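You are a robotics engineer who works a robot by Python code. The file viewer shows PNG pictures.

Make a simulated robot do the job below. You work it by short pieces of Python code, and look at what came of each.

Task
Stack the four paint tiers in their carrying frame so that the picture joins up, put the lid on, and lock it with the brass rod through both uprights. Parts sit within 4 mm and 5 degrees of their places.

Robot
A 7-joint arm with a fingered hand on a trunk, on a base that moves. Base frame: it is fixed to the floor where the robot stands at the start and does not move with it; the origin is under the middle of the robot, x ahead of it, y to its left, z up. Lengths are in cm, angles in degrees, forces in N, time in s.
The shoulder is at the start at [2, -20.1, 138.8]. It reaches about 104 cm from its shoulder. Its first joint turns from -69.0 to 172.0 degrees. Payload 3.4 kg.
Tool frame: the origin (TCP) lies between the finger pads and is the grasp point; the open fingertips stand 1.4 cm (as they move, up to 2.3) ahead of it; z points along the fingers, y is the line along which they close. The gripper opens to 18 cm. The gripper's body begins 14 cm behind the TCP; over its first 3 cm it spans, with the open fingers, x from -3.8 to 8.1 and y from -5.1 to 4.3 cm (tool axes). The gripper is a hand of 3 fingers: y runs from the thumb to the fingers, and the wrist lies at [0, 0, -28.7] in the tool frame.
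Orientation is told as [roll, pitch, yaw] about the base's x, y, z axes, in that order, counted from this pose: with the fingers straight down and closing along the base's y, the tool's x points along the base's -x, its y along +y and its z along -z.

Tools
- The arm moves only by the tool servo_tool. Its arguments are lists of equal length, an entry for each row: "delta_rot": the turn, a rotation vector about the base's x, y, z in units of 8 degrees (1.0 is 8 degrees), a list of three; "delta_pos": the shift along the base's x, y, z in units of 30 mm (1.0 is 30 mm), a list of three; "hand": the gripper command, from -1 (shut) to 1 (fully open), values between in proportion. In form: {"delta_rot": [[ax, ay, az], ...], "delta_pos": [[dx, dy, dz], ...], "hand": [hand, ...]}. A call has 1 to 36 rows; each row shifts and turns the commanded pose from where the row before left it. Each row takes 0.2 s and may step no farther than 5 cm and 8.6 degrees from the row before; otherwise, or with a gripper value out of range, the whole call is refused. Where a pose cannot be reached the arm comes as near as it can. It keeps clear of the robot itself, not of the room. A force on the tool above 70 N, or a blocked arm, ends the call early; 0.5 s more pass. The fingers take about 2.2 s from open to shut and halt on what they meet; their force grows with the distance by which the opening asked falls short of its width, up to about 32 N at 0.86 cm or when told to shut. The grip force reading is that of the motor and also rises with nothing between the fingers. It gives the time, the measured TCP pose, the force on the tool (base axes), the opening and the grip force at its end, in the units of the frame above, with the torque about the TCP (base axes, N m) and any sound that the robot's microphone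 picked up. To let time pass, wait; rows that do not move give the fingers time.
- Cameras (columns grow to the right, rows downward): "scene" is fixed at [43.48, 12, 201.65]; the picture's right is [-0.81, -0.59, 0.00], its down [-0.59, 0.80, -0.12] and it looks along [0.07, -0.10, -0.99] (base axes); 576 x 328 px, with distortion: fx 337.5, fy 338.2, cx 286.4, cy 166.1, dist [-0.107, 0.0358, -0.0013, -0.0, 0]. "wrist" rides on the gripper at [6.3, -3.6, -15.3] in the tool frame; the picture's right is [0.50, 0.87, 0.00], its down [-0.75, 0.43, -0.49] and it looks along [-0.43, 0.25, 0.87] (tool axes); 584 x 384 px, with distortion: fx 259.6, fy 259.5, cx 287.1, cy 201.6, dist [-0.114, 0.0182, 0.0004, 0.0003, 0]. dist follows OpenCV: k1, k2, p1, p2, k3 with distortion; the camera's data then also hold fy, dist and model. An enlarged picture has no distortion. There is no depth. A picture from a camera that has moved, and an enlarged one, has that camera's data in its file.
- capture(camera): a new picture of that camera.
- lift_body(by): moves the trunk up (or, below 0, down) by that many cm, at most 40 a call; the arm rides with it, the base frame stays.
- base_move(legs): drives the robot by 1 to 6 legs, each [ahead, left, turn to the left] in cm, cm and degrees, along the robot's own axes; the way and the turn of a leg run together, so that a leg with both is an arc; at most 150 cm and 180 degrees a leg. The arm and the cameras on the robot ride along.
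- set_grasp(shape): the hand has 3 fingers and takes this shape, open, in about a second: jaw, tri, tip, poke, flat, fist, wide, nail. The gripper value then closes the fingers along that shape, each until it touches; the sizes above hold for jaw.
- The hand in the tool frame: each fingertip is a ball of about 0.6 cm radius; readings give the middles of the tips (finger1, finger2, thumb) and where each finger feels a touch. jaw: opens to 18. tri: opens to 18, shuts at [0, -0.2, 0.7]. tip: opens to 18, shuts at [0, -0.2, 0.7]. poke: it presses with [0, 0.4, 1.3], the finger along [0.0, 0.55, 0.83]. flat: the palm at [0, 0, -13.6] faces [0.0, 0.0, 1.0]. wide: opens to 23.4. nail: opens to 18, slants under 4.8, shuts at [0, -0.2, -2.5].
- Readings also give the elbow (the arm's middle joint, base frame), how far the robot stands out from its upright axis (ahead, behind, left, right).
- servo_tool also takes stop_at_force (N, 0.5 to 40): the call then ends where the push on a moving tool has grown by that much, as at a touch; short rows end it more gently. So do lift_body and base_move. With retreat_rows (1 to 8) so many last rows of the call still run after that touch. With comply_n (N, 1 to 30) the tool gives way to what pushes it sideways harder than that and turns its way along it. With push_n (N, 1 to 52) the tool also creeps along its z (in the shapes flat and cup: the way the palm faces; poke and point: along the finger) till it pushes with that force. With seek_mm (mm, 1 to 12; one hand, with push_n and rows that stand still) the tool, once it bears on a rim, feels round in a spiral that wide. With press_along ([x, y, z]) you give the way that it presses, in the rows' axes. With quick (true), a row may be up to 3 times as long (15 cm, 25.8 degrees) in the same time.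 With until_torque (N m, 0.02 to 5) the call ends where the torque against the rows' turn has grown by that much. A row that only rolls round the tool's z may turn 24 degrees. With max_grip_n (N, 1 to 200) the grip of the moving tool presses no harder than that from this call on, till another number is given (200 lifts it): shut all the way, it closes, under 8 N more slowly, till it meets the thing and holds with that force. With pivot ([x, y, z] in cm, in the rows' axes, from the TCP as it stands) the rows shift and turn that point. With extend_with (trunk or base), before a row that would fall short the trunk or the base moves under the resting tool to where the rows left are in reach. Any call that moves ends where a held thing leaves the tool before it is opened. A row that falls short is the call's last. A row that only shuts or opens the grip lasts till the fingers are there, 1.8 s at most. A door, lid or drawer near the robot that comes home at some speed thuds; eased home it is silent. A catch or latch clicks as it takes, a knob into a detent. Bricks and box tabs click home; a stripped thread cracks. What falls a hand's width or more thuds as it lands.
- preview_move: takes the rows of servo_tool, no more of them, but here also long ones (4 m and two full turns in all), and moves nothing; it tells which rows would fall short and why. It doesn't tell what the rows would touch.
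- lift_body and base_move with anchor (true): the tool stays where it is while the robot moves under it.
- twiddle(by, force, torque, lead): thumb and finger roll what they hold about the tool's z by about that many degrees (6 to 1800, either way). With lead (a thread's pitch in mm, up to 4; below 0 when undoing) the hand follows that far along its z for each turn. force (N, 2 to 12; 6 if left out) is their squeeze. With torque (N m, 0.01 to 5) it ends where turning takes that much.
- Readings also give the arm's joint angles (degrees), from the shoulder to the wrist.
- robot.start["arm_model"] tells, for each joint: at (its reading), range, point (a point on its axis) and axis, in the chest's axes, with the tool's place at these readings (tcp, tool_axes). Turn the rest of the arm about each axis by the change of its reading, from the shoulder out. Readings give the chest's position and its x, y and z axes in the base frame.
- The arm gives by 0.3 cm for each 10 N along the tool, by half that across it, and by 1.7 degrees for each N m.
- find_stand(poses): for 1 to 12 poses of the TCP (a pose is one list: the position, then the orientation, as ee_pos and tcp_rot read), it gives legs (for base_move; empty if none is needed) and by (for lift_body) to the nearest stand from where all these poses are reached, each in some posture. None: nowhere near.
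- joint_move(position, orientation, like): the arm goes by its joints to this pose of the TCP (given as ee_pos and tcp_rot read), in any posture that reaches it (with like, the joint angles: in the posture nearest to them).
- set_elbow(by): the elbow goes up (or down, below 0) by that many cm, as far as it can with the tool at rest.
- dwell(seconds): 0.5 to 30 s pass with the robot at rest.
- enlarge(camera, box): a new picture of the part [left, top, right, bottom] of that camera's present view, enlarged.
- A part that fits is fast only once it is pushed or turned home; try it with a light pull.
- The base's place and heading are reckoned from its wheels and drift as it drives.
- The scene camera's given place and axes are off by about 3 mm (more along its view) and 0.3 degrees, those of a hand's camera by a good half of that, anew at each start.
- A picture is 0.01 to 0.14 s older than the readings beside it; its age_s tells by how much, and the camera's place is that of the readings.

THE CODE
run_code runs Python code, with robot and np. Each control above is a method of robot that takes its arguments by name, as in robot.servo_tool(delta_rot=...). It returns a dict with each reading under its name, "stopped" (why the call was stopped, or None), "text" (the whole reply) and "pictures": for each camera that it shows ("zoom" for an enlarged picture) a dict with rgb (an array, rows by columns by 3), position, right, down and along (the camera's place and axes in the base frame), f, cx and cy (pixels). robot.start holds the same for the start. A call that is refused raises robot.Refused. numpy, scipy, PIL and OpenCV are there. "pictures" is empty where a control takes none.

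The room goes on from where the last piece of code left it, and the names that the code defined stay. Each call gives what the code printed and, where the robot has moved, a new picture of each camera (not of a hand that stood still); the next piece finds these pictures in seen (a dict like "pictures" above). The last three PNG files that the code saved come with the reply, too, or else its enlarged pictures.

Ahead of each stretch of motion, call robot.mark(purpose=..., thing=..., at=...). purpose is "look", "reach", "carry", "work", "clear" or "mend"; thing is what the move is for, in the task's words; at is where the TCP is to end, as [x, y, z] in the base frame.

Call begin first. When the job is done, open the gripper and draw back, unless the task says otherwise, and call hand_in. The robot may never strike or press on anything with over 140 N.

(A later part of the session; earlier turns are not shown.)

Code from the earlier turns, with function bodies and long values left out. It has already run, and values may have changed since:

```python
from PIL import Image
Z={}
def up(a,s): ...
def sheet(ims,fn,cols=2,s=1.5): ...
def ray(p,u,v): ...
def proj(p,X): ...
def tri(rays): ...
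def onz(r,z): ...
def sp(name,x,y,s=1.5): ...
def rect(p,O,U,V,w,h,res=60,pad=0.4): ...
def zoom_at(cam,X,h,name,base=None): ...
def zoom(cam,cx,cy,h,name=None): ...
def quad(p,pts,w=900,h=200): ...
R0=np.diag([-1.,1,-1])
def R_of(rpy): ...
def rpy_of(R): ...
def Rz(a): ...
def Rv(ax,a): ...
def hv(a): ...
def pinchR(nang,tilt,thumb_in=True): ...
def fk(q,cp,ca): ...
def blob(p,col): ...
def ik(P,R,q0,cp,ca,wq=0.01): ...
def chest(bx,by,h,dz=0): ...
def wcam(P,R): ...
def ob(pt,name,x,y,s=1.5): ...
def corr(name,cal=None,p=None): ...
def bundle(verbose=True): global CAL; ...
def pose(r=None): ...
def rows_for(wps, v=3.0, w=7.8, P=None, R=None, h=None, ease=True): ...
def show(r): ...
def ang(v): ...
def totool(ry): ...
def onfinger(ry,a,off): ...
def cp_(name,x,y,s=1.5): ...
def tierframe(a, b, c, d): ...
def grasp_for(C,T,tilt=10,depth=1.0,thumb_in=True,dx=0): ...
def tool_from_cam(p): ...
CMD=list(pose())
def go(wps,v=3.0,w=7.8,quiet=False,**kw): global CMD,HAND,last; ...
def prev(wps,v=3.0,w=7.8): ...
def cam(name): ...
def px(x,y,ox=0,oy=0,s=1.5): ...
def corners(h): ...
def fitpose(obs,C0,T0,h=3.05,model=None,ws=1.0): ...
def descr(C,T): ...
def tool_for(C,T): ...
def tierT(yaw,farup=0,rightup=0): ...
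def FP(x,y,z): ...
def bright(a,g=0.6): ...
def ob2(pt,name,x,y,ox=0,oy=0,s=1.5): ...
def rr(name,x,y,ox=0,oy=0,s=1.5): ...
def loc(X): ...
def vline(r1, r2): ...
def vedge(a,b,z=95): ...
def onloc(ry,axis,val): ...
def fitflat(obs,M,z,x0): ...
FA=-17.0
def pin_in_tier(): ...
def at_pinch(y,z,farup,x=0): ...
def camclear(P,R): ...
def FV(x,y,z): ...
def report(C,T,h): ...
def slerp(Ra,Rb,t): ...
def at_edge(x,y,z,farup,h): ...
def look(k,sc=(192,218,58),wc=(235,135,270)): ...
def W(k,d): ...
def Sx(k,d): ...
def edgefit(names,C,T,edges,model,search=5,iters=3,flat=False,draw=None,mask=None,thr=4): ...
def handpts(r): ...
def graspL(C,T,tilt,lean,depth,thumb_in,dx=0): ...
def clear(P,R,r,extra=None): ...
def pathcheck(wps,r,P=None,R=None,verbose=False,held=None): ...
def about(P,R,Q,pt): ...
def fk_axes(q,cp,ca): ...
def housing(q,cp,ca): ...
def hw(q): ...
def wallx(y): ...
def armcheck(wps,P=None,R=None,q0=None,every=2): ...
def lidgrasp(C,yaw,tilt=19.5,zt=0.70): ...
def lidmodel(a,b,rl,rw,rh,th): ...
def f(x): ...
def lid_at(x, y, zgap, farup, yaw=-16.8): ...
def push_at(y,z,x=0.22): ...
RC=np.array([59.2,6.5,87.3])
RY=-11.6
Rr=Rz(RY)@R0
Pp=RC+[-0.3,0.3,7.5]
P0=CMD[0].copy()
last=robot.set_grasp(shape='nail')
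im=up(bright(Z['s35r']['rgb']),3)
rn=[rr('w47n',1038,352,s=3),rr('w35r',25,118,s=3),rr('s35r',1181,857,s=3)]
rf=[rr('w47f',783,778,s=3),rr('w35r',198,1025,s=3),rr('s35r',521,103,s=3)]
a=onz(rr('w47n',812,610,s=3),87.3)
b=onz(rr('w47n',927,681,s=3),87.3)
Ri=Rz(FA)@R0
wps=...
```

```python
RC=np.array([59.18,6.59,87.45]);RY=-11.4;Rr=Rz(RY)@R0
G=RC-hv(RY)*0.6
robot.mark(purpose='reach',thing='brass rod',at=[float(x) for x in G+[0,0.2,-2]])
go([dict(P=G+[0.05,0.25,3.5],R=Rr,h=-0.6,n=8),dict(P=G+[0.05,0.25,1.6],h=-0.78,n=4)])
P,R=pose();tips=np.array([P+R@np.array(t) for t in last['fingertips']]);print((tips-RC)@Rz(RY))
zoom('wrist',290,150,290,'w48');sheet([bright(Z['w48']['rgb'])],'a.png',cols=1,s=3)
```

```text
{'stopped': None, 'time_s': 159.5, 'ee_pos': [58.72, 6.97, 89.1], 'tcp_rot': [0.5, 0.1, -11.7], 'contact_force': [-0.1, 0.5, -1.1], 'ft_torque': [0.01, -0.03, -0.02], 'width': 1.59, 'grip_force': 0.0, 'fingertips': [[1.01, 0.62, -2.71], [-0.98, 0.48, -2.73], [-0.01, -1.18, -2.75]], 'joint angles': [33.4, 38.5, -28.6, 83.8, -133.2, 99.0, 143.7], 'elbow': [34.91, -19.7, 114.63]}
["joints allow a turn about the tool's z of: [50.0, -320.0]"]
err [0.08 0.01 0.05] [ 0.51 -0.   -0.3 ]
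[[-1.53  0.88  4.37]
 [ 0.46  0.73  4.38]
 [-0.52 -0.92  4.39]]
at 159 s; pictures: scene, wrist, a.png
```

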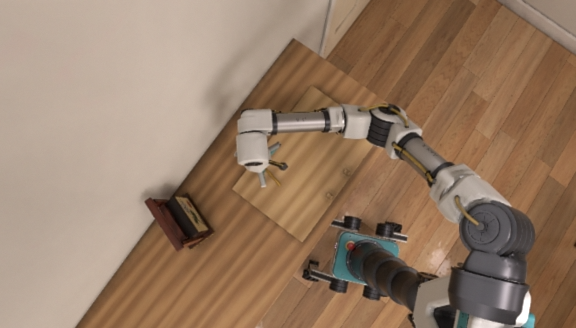

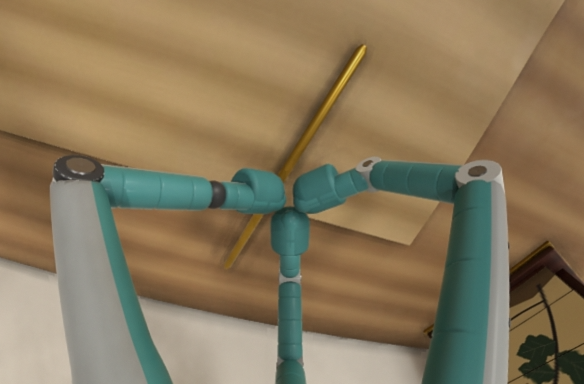

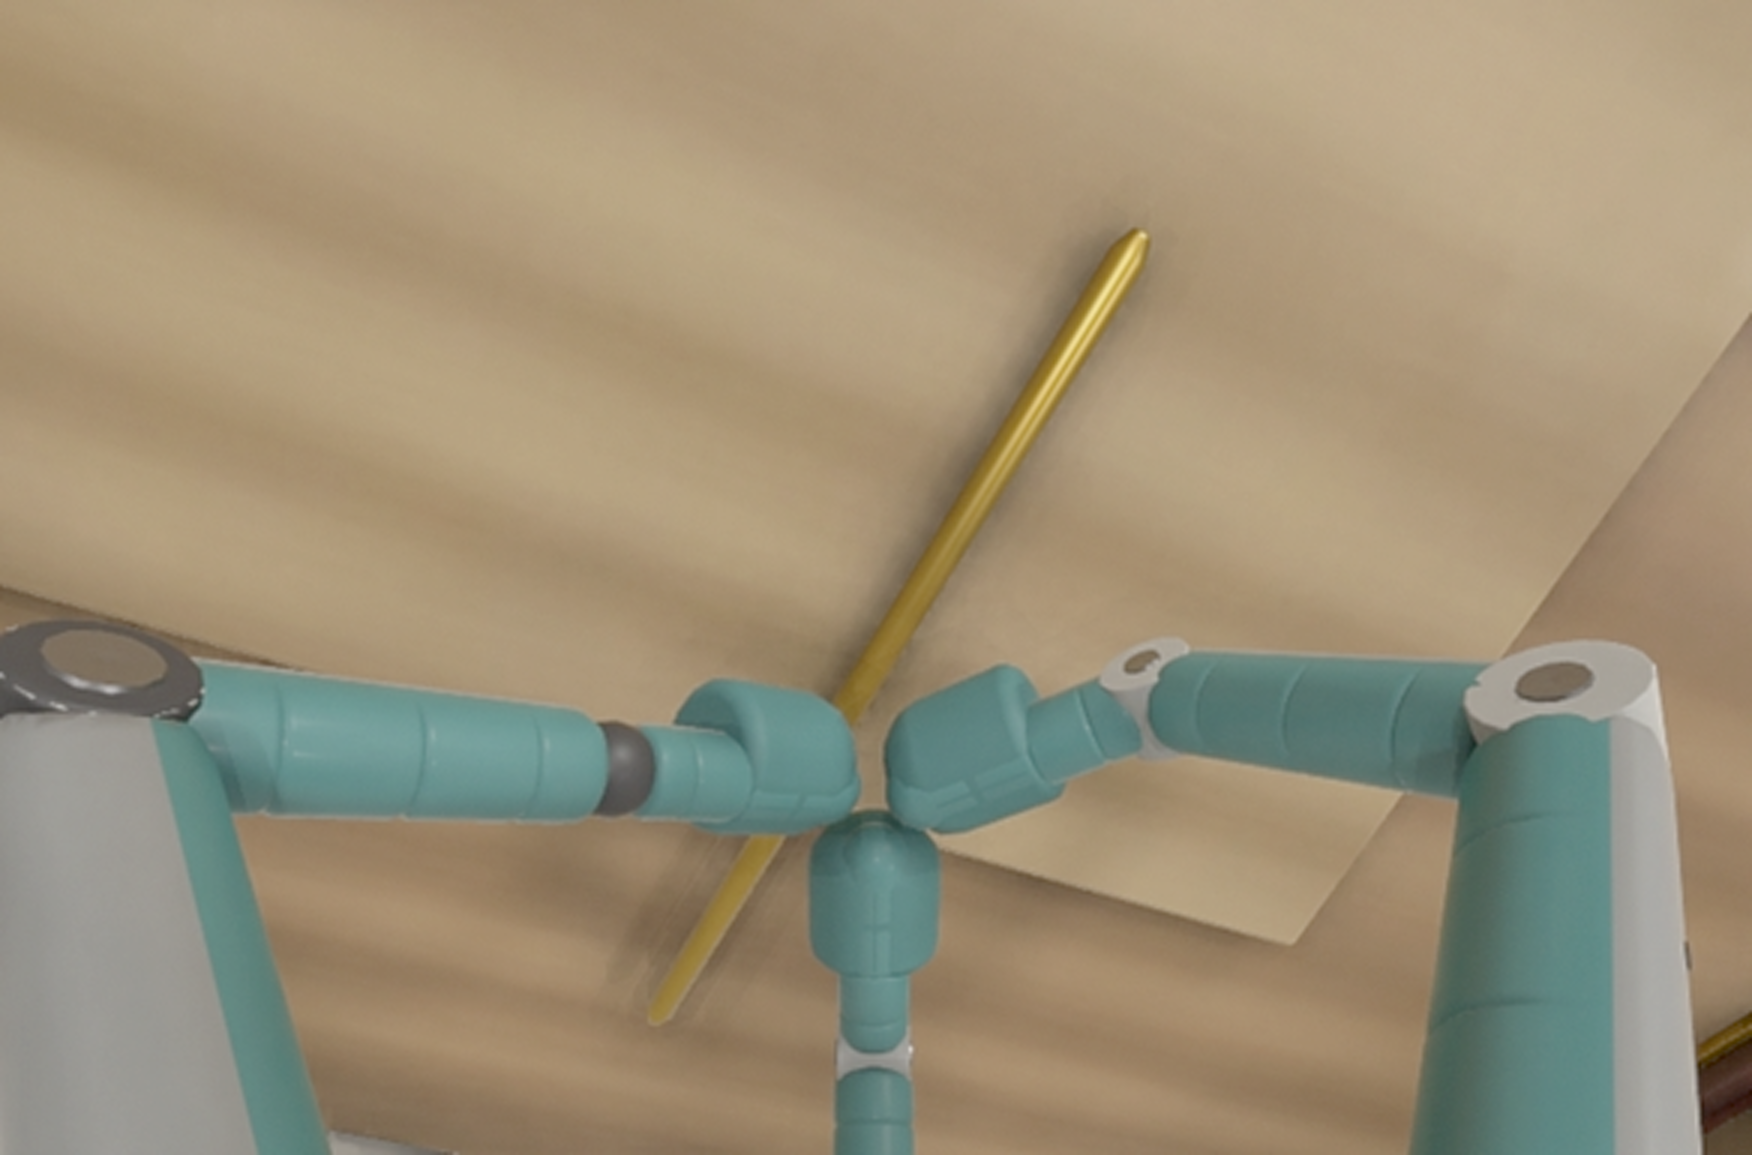

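```python
zoom('wrist',290,205,80,'w48t');sheet([bright(Z['w48t']['rgb'])],'a.png',cols=1,s=3)
rn2=rr('w48',1141,233,s=3);rf2=rr('w48',657,1019,s=3)
print(tri([rn[0],rn2]),tri([rf[0],rf2]))
for z in(87.3,87.45,87.6):
    N=onz(rn2,z);F=onz(rf2,z);print(z,N,F,np.linalg.norm(F-N),(N+F)/2,ang(F-N))
p=cam('w48t');P,R=pose()
for t in last['fingertips']: print((proj(p,P+R@np.array(t))[0]+.5)*3, p['f']*3/np.linalg.norm(P+R@np.array(t)-p['position']))
```

```text
(array([49.13,  9.1 , 84.31]), np.float64(0.03618552407229458)) (array([69.14,  4.58, 87.1 ]), np.float64(0.058058511903990424))
87.3 [49.52  8.36 87.3 ] [68.94  4.52 87.3 ] 19.80395617759451 [59.23  6.44 87.3 ] -11.188226213478242
87.45 [49.54  8.33 87.45] [68.79  4.52 87.45] 19.629699477241463 [59.16  6.42 87.45] -11.188226213478236
87.6 [49.56  8.29 87.6 ] [68.64  4.52 87.6 ] 19.455442776888418 [59.1   6.41 87.6 ] -11.18822621347824
[1171.53  466.  ] 259.3070472104656
[875.06 826.05] 246.02616346852537
[632.14 462.63] 260.8608158480984
at 159 s; pictures: a.png
```

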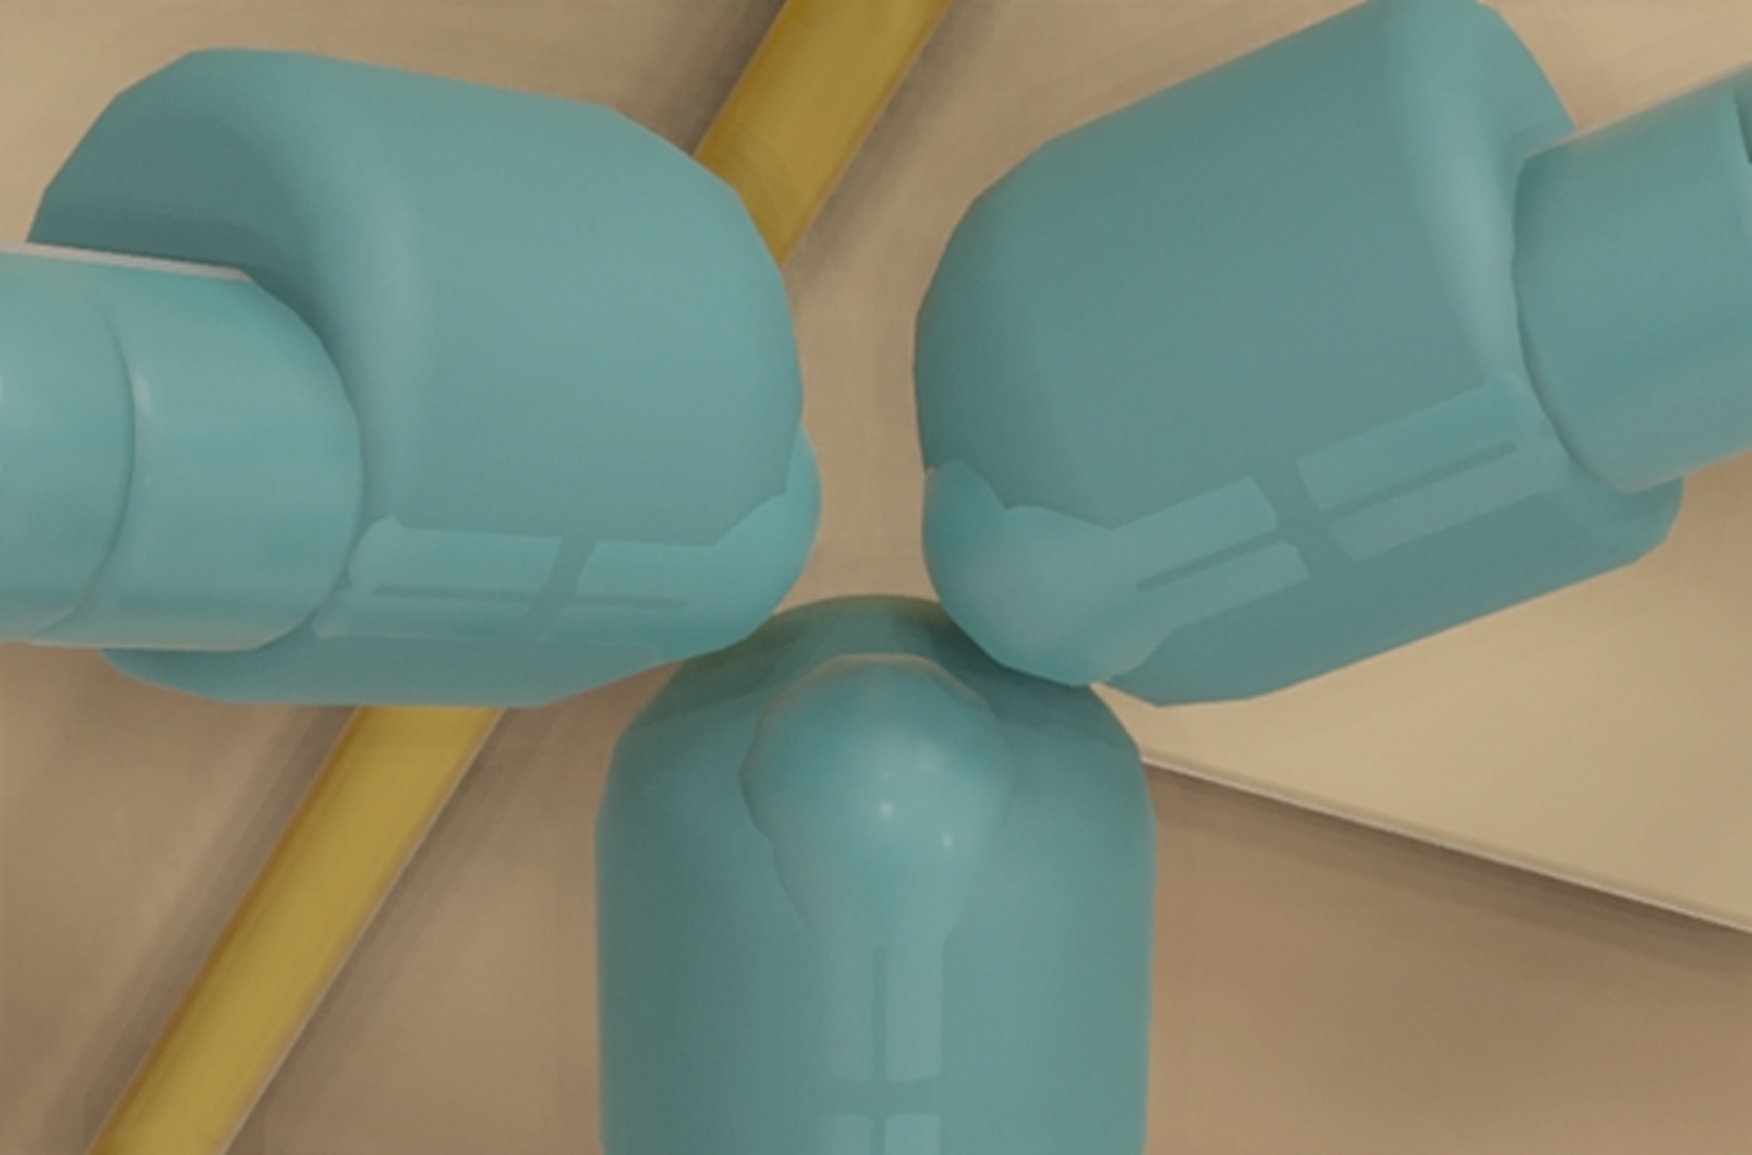

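```python
P,R=pose()
def onplane_tool(ry,n):
    o=R.T@(ry[0]-P);d=R.T@ry[1];return o-d*(o@n)/(d@n)
for nm,v in[('distal',(627,768)),('link a',(740,775)),('link b',(420,755)),('link c',(230,745)),('knee',(100,715))]:
    print(nm,onplane_tool(rr('w48',*v,s=3),np.array([1.,0,0])))
for nm,v in[('distal',(1150,705)),('knee',(1560,740))]:
    X=onplane_tool(rr('w48',*v,s=3),hv(120));print(nm,X,np.hypot(X[0],X[1]))
```

```text
distal [ 0.   -3.88 -5.07]
link a [ 0.   -2.41 -3.85]
link b [ 0.   -5.88 -6.72]
link c [ 0.   -7.18 -7.84]
knee [ 0.   -8.08 -8.17]
distal [ 3.86  2.23 -3.52] 4.45238419124013
knee [ 6.37  3.68 -7.66] 7.350822631111049
at 159 s; pictures: none, as the robot has not moved
```

```python
P0=CMD[0].copy();Rr2=Rv([1,0,0],-0.3)@Rz(0.3)@CMD[1]
go([dict(P=P0+[0,0,-0.6],h=-0.68,R=Rr2,n=2),dict(P=P0+[0,0,-1.6],n=3),dict(P=P0+[0,0,-4.5],n=12)],stop_at_force=3)
P,R=pose();tips=np.array([P+R@np.array(t) for t in last['fingertips']]);print((tips-RC)@Rz(RY))
zoom('wrist',290,170,340,'w49');sheet([bright(Z['w49']['rgb'])],'a.png',cols=1,s=3)
zoom('wrist',290,195,100,'w49t');sheet([bright(Z['w49t']['rgb'])],'b.png',cols=1,s=3)
```

```text
{'stopped': "stopped in row 17: the force on the tool changed by as much as was asked; the commanded pose now lies on the row's line, as far along as the tool got", 'time_s': 163.4, 'ee_pos': [58.7, 6.96, 85.15], 'tcp_rot': [0.0, -0.3, -11.2], 'contact_force': [-0.1, -1.4, 2.3], 'ft_torque': [-0.02, -0.03, -0.02], 'width': 2.93, 'grip_force': 0.1, 'fingertips': [[1.82, 1.12, -2.52], [-1.74, 1.02, -2.45], [0.05, -2.08, -2.55]], 'joint angles': [31.9, 37.2, -30.0, 80.2, -135.2, 94.6, 142.1], 'elbow': [33.81, -19.39, 113.36]}
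['touch: [-, -, [0.11, -2.03, -1.75]]', "joints allow a turn about the tool's z of: [50.0, -320.0]", "stopped in row 17: the force on the tool changed by as much as was asked; the commanded pose now lies on the row's line, as far along as the tool got"]
err [0. 0. 0.] [0. 0. 0.]
[[-2.38  1.38  0.21]
 [ 1.18  1.29  0.16]
 [-0.6  -1.81  0.25]]
at 163 s; pictures: scene, wrist, a.png, b.png
```

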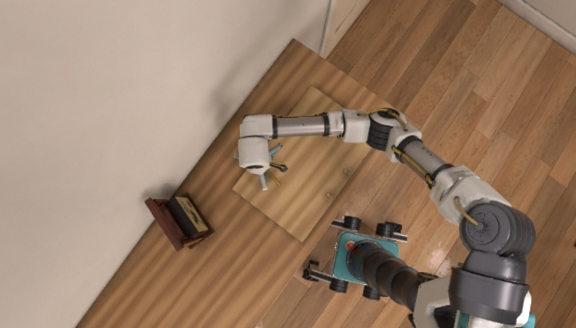

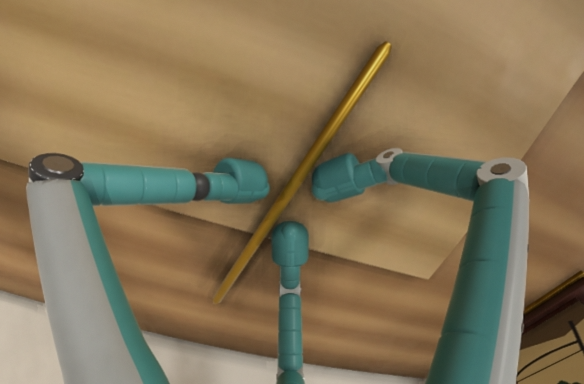

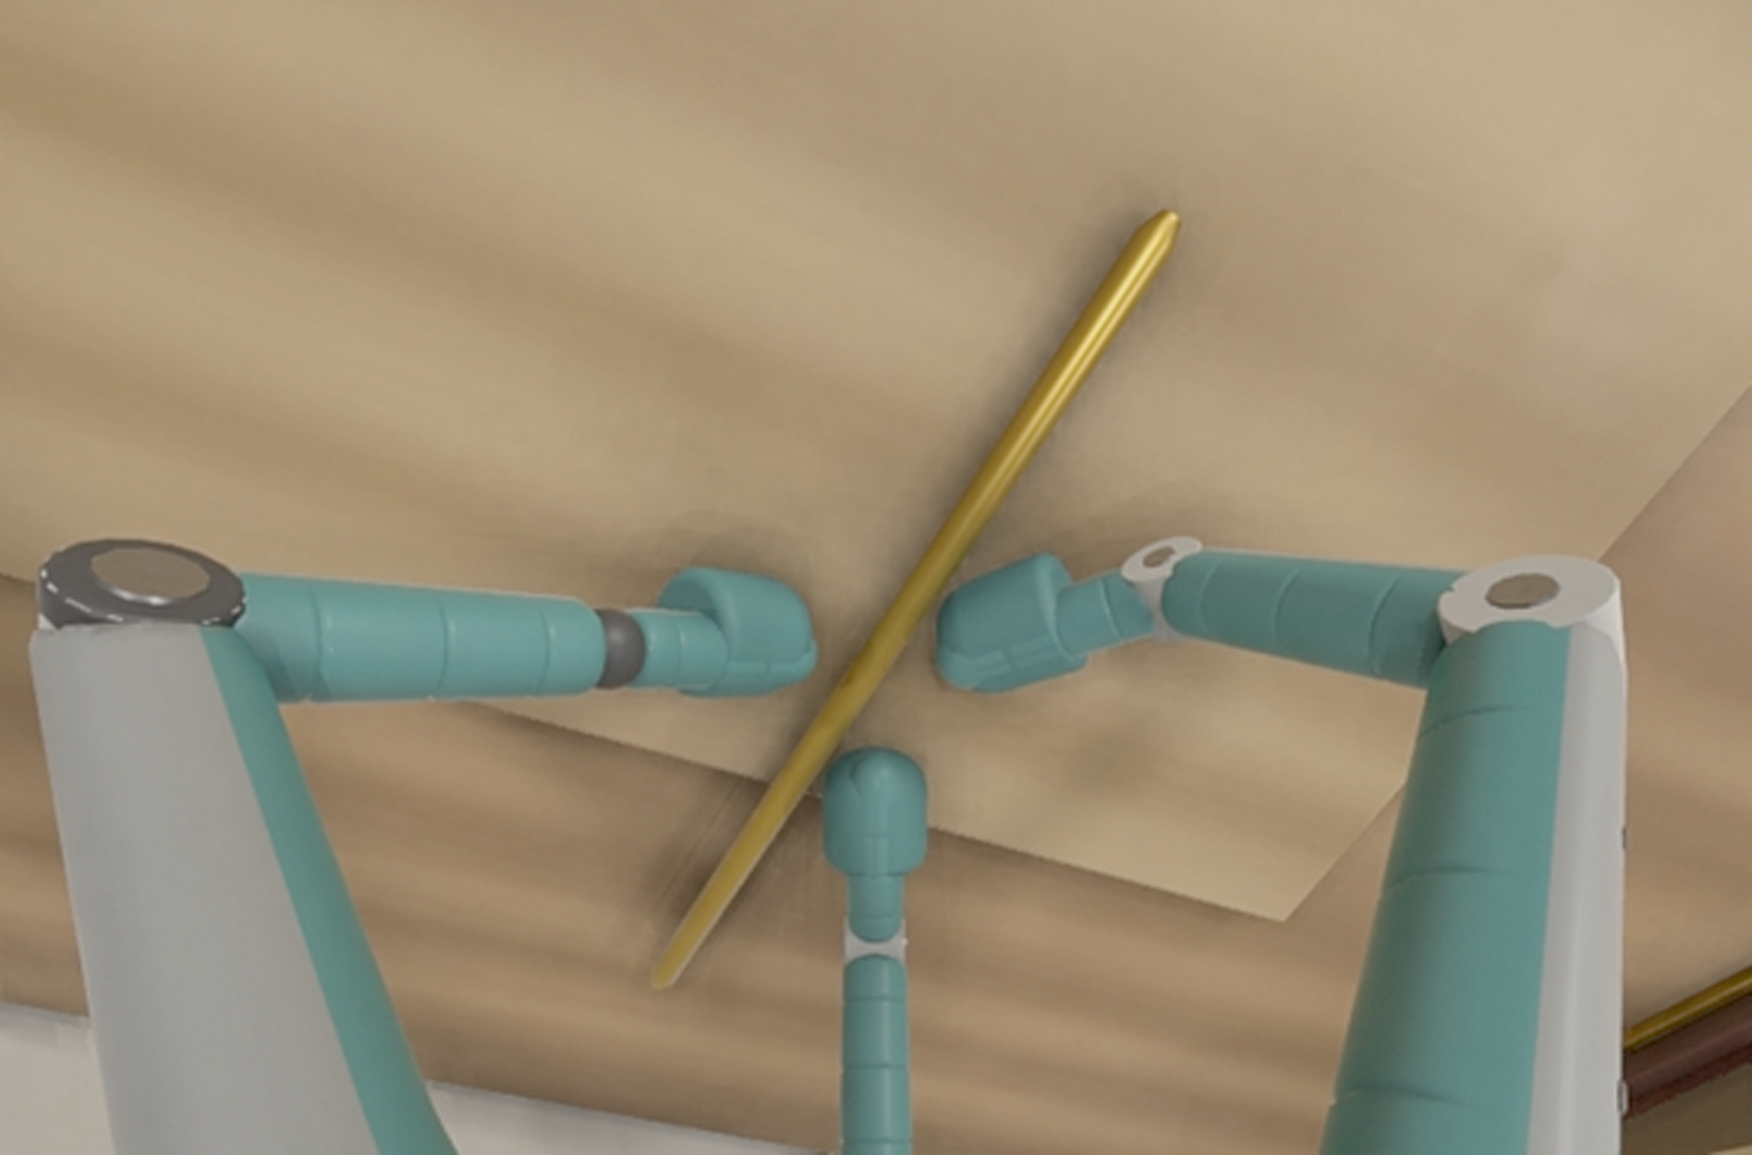

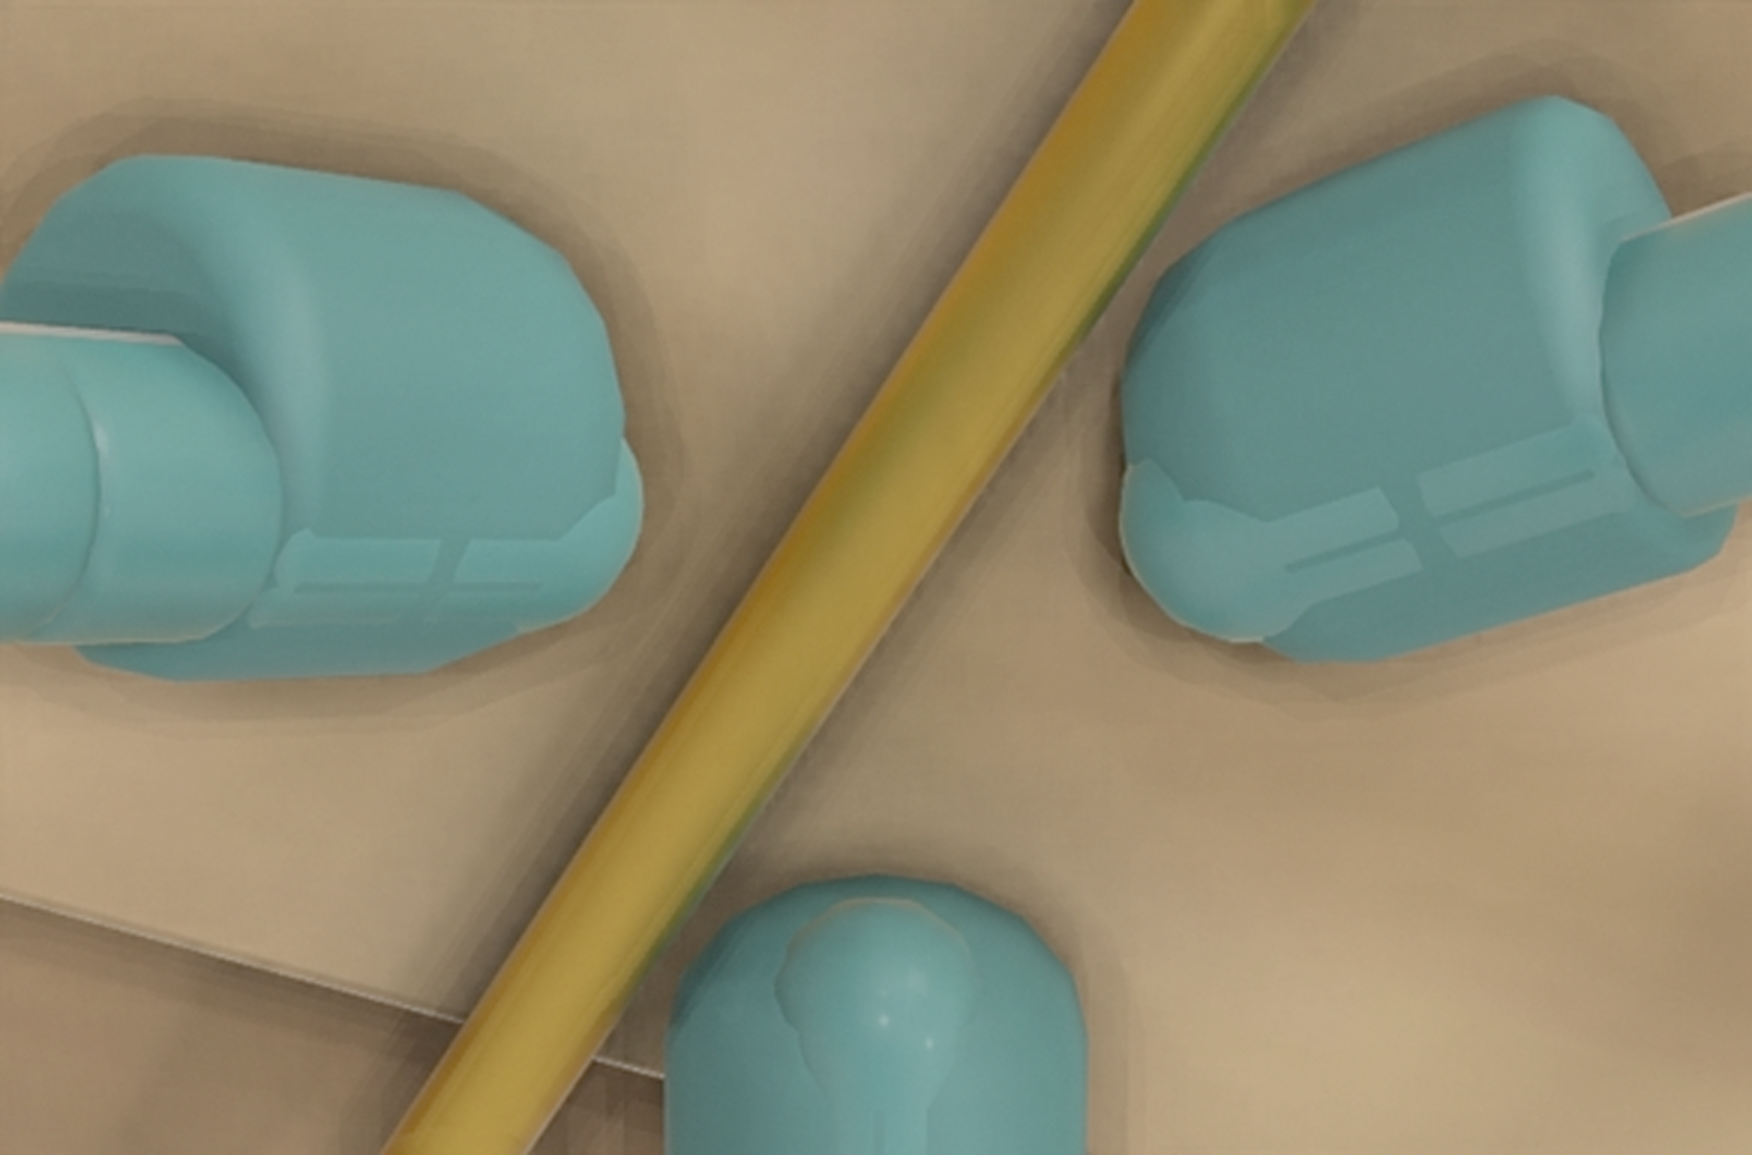

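```python
go([dict(h=-1,n=1),dict(n=4)],max_grip_n=5,push_n=3)
CMD=list(pose())
P,R=pose();tips=np.array([P+R@np.array(t) for t in last['fingertips']]);print((tips-RC)@Rz(RY))
zoom('wrist',290,170,340,'w50');sheet([bright(Z['w50']['rgb'])],'a.png',cols=1,s=3)
zoom('wrist',290,195,100,'w50t');sheet([bright(Z['w50t']['rgb'])],'b.png',cols=1,s=3)
```

```text
{'stopped': None, 'time_s': 165.8, 'ee_pos': [58.7, 7.03, 85.16], 'tcp_rot': [0.1, -0.3, -11.2], 'contact_force': [0.5, -0.2, 3.0], 'ft_torque': [0.01, 0.01, 0.04], 'width': 0.52, 'grip_force': 4.9, 'fingertips': [[0.59, 0.42, -2.55], [-0.47, 0.25, -2.53], [0.01, -1.09, -2.51]], 'joint angles': [31.8, 37.2, -30.0, 80.3, -135.1, 94.5, 142.1], 'elbow': [33.81, -19.39, 113.36]}
['mean force: [0.57, 0.43, 2.48]', 'touch: [[0.18, 0.23, -2.09], [-0.26, 0.1, -2.14], [0.03, -0.78, -2.27]]', "joints allow a turn about the tool's z of: [50.0, -320.0]"]
err [0.   0.07 0.01] [ 0.1  -0.02  0.  ]
[[-1.16  0.75  0.26]
 [-0.1   0.58  0.24]
 [-0.58 -0.76  0.22]]
at 166 s; pictures: scene, wrist, a.png, b.png
```

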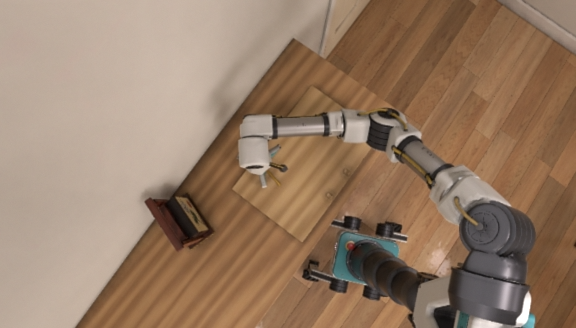

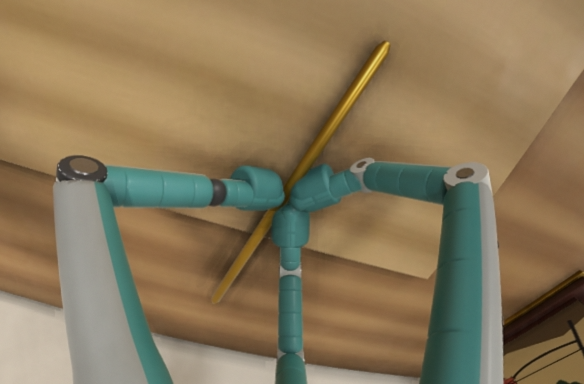

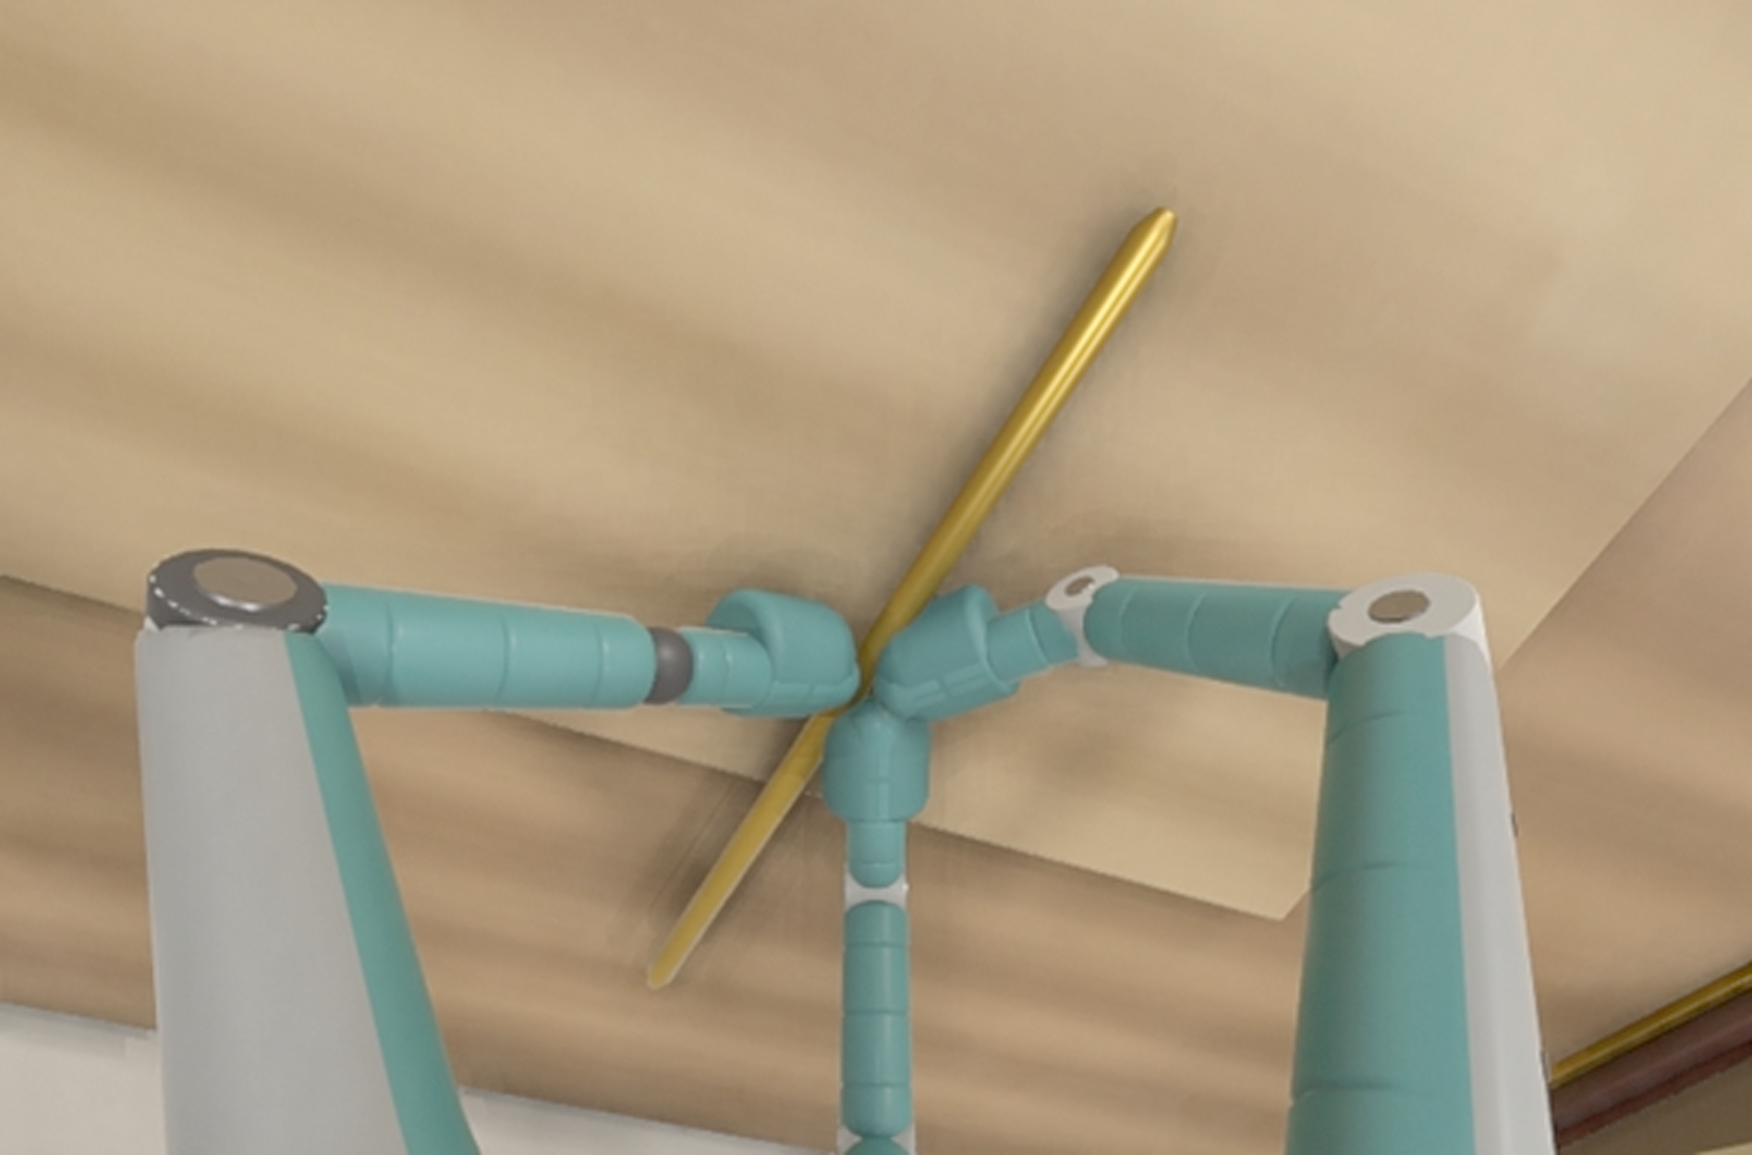

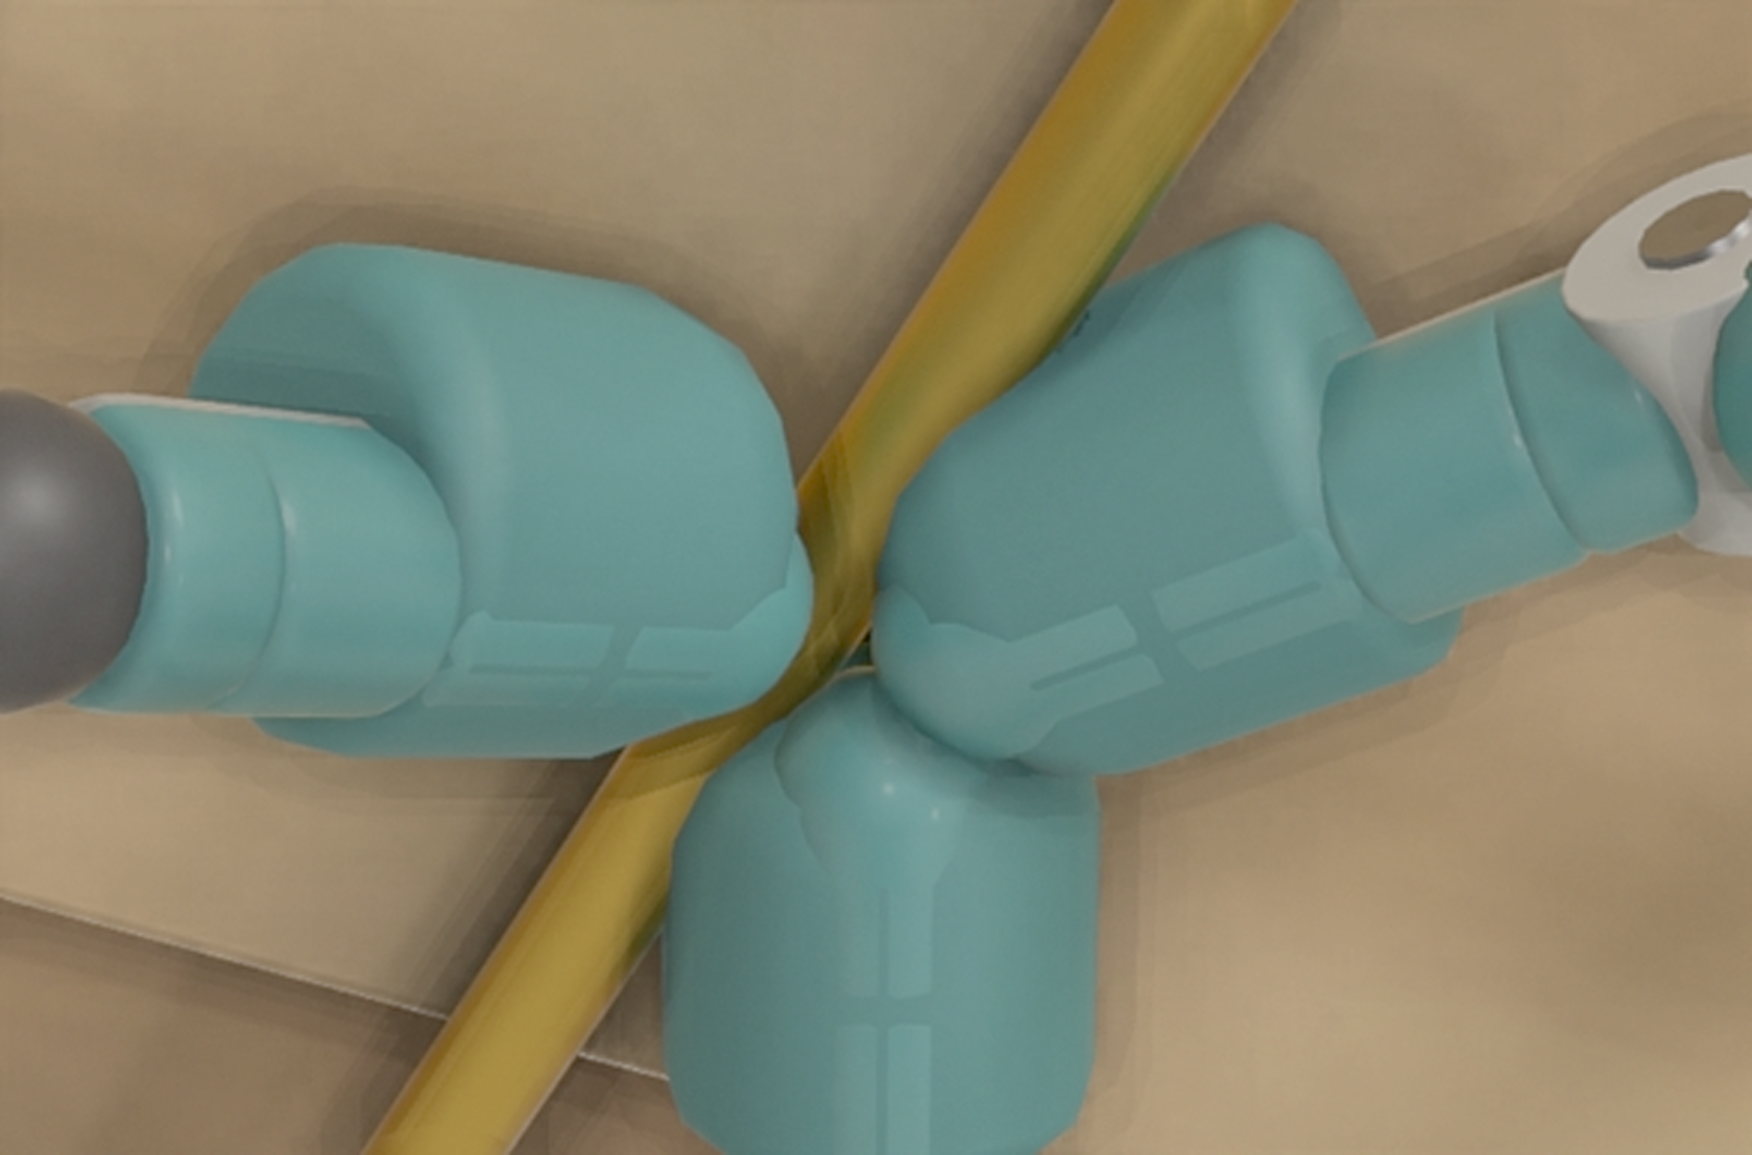

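```python
robot.mark(purpose='carry',thing='brass rod',at=[float(x) for x in FP(-12,0.1,15.45)-[0,0,2.1]])
go([dict(P=CMD[0]+[0,0,0.4],n=1),dict(P=CMD[0]+[0,0,2.0],n=2),dict(n=2)])
zoom('wrist',290,170,340,'w51');sheet([bright(Z['w51']['rgb'])],'a.png',cols=1,s=3)
zoom('wrist',290,195,100,'w51t');sheet([bright(Z['w51t']['rgb'])],'b.png',cols=1,s=3)
```

```text
{'stopped': None, 'time_s': 167.0, 'ee_pos': [58.65, 6.97, 87.05], 'tcp_rot': [-0.2, 0.0, -11.2], 'contact_force': [-0.7, -0.5, -0.5], 'ft_torque': [-0.01, -0.01, 0.0], 'width': 0.51, 'grip_force': 5.0, 'fingertips': [[0.49, 0.46, -2.52], [-0.46, 0.31, -2.4], [0.01, -1.09, -2.51]], 'joint angles': [32.8, 37.9, -29.7, 82.0, -134.1, 97.0, 142.9], 'elbow': [34.81, -19.37, 113.9]}
['mean force: [-0.13, -0.2, -0.71]', 'touch: [[0.14, 0.24, -2.08], [-0.26, 0.06, -2.06], [0.05, -0.85, -2.31]]', "joints allow a turn about the tool's z of: [50.0, -320.0]"]
err [-0.05 -0.06 -0.11] [-0.24  0.35 -0.  ]
at 167 s; pictures: scene, wrist, a.png, b.png
```

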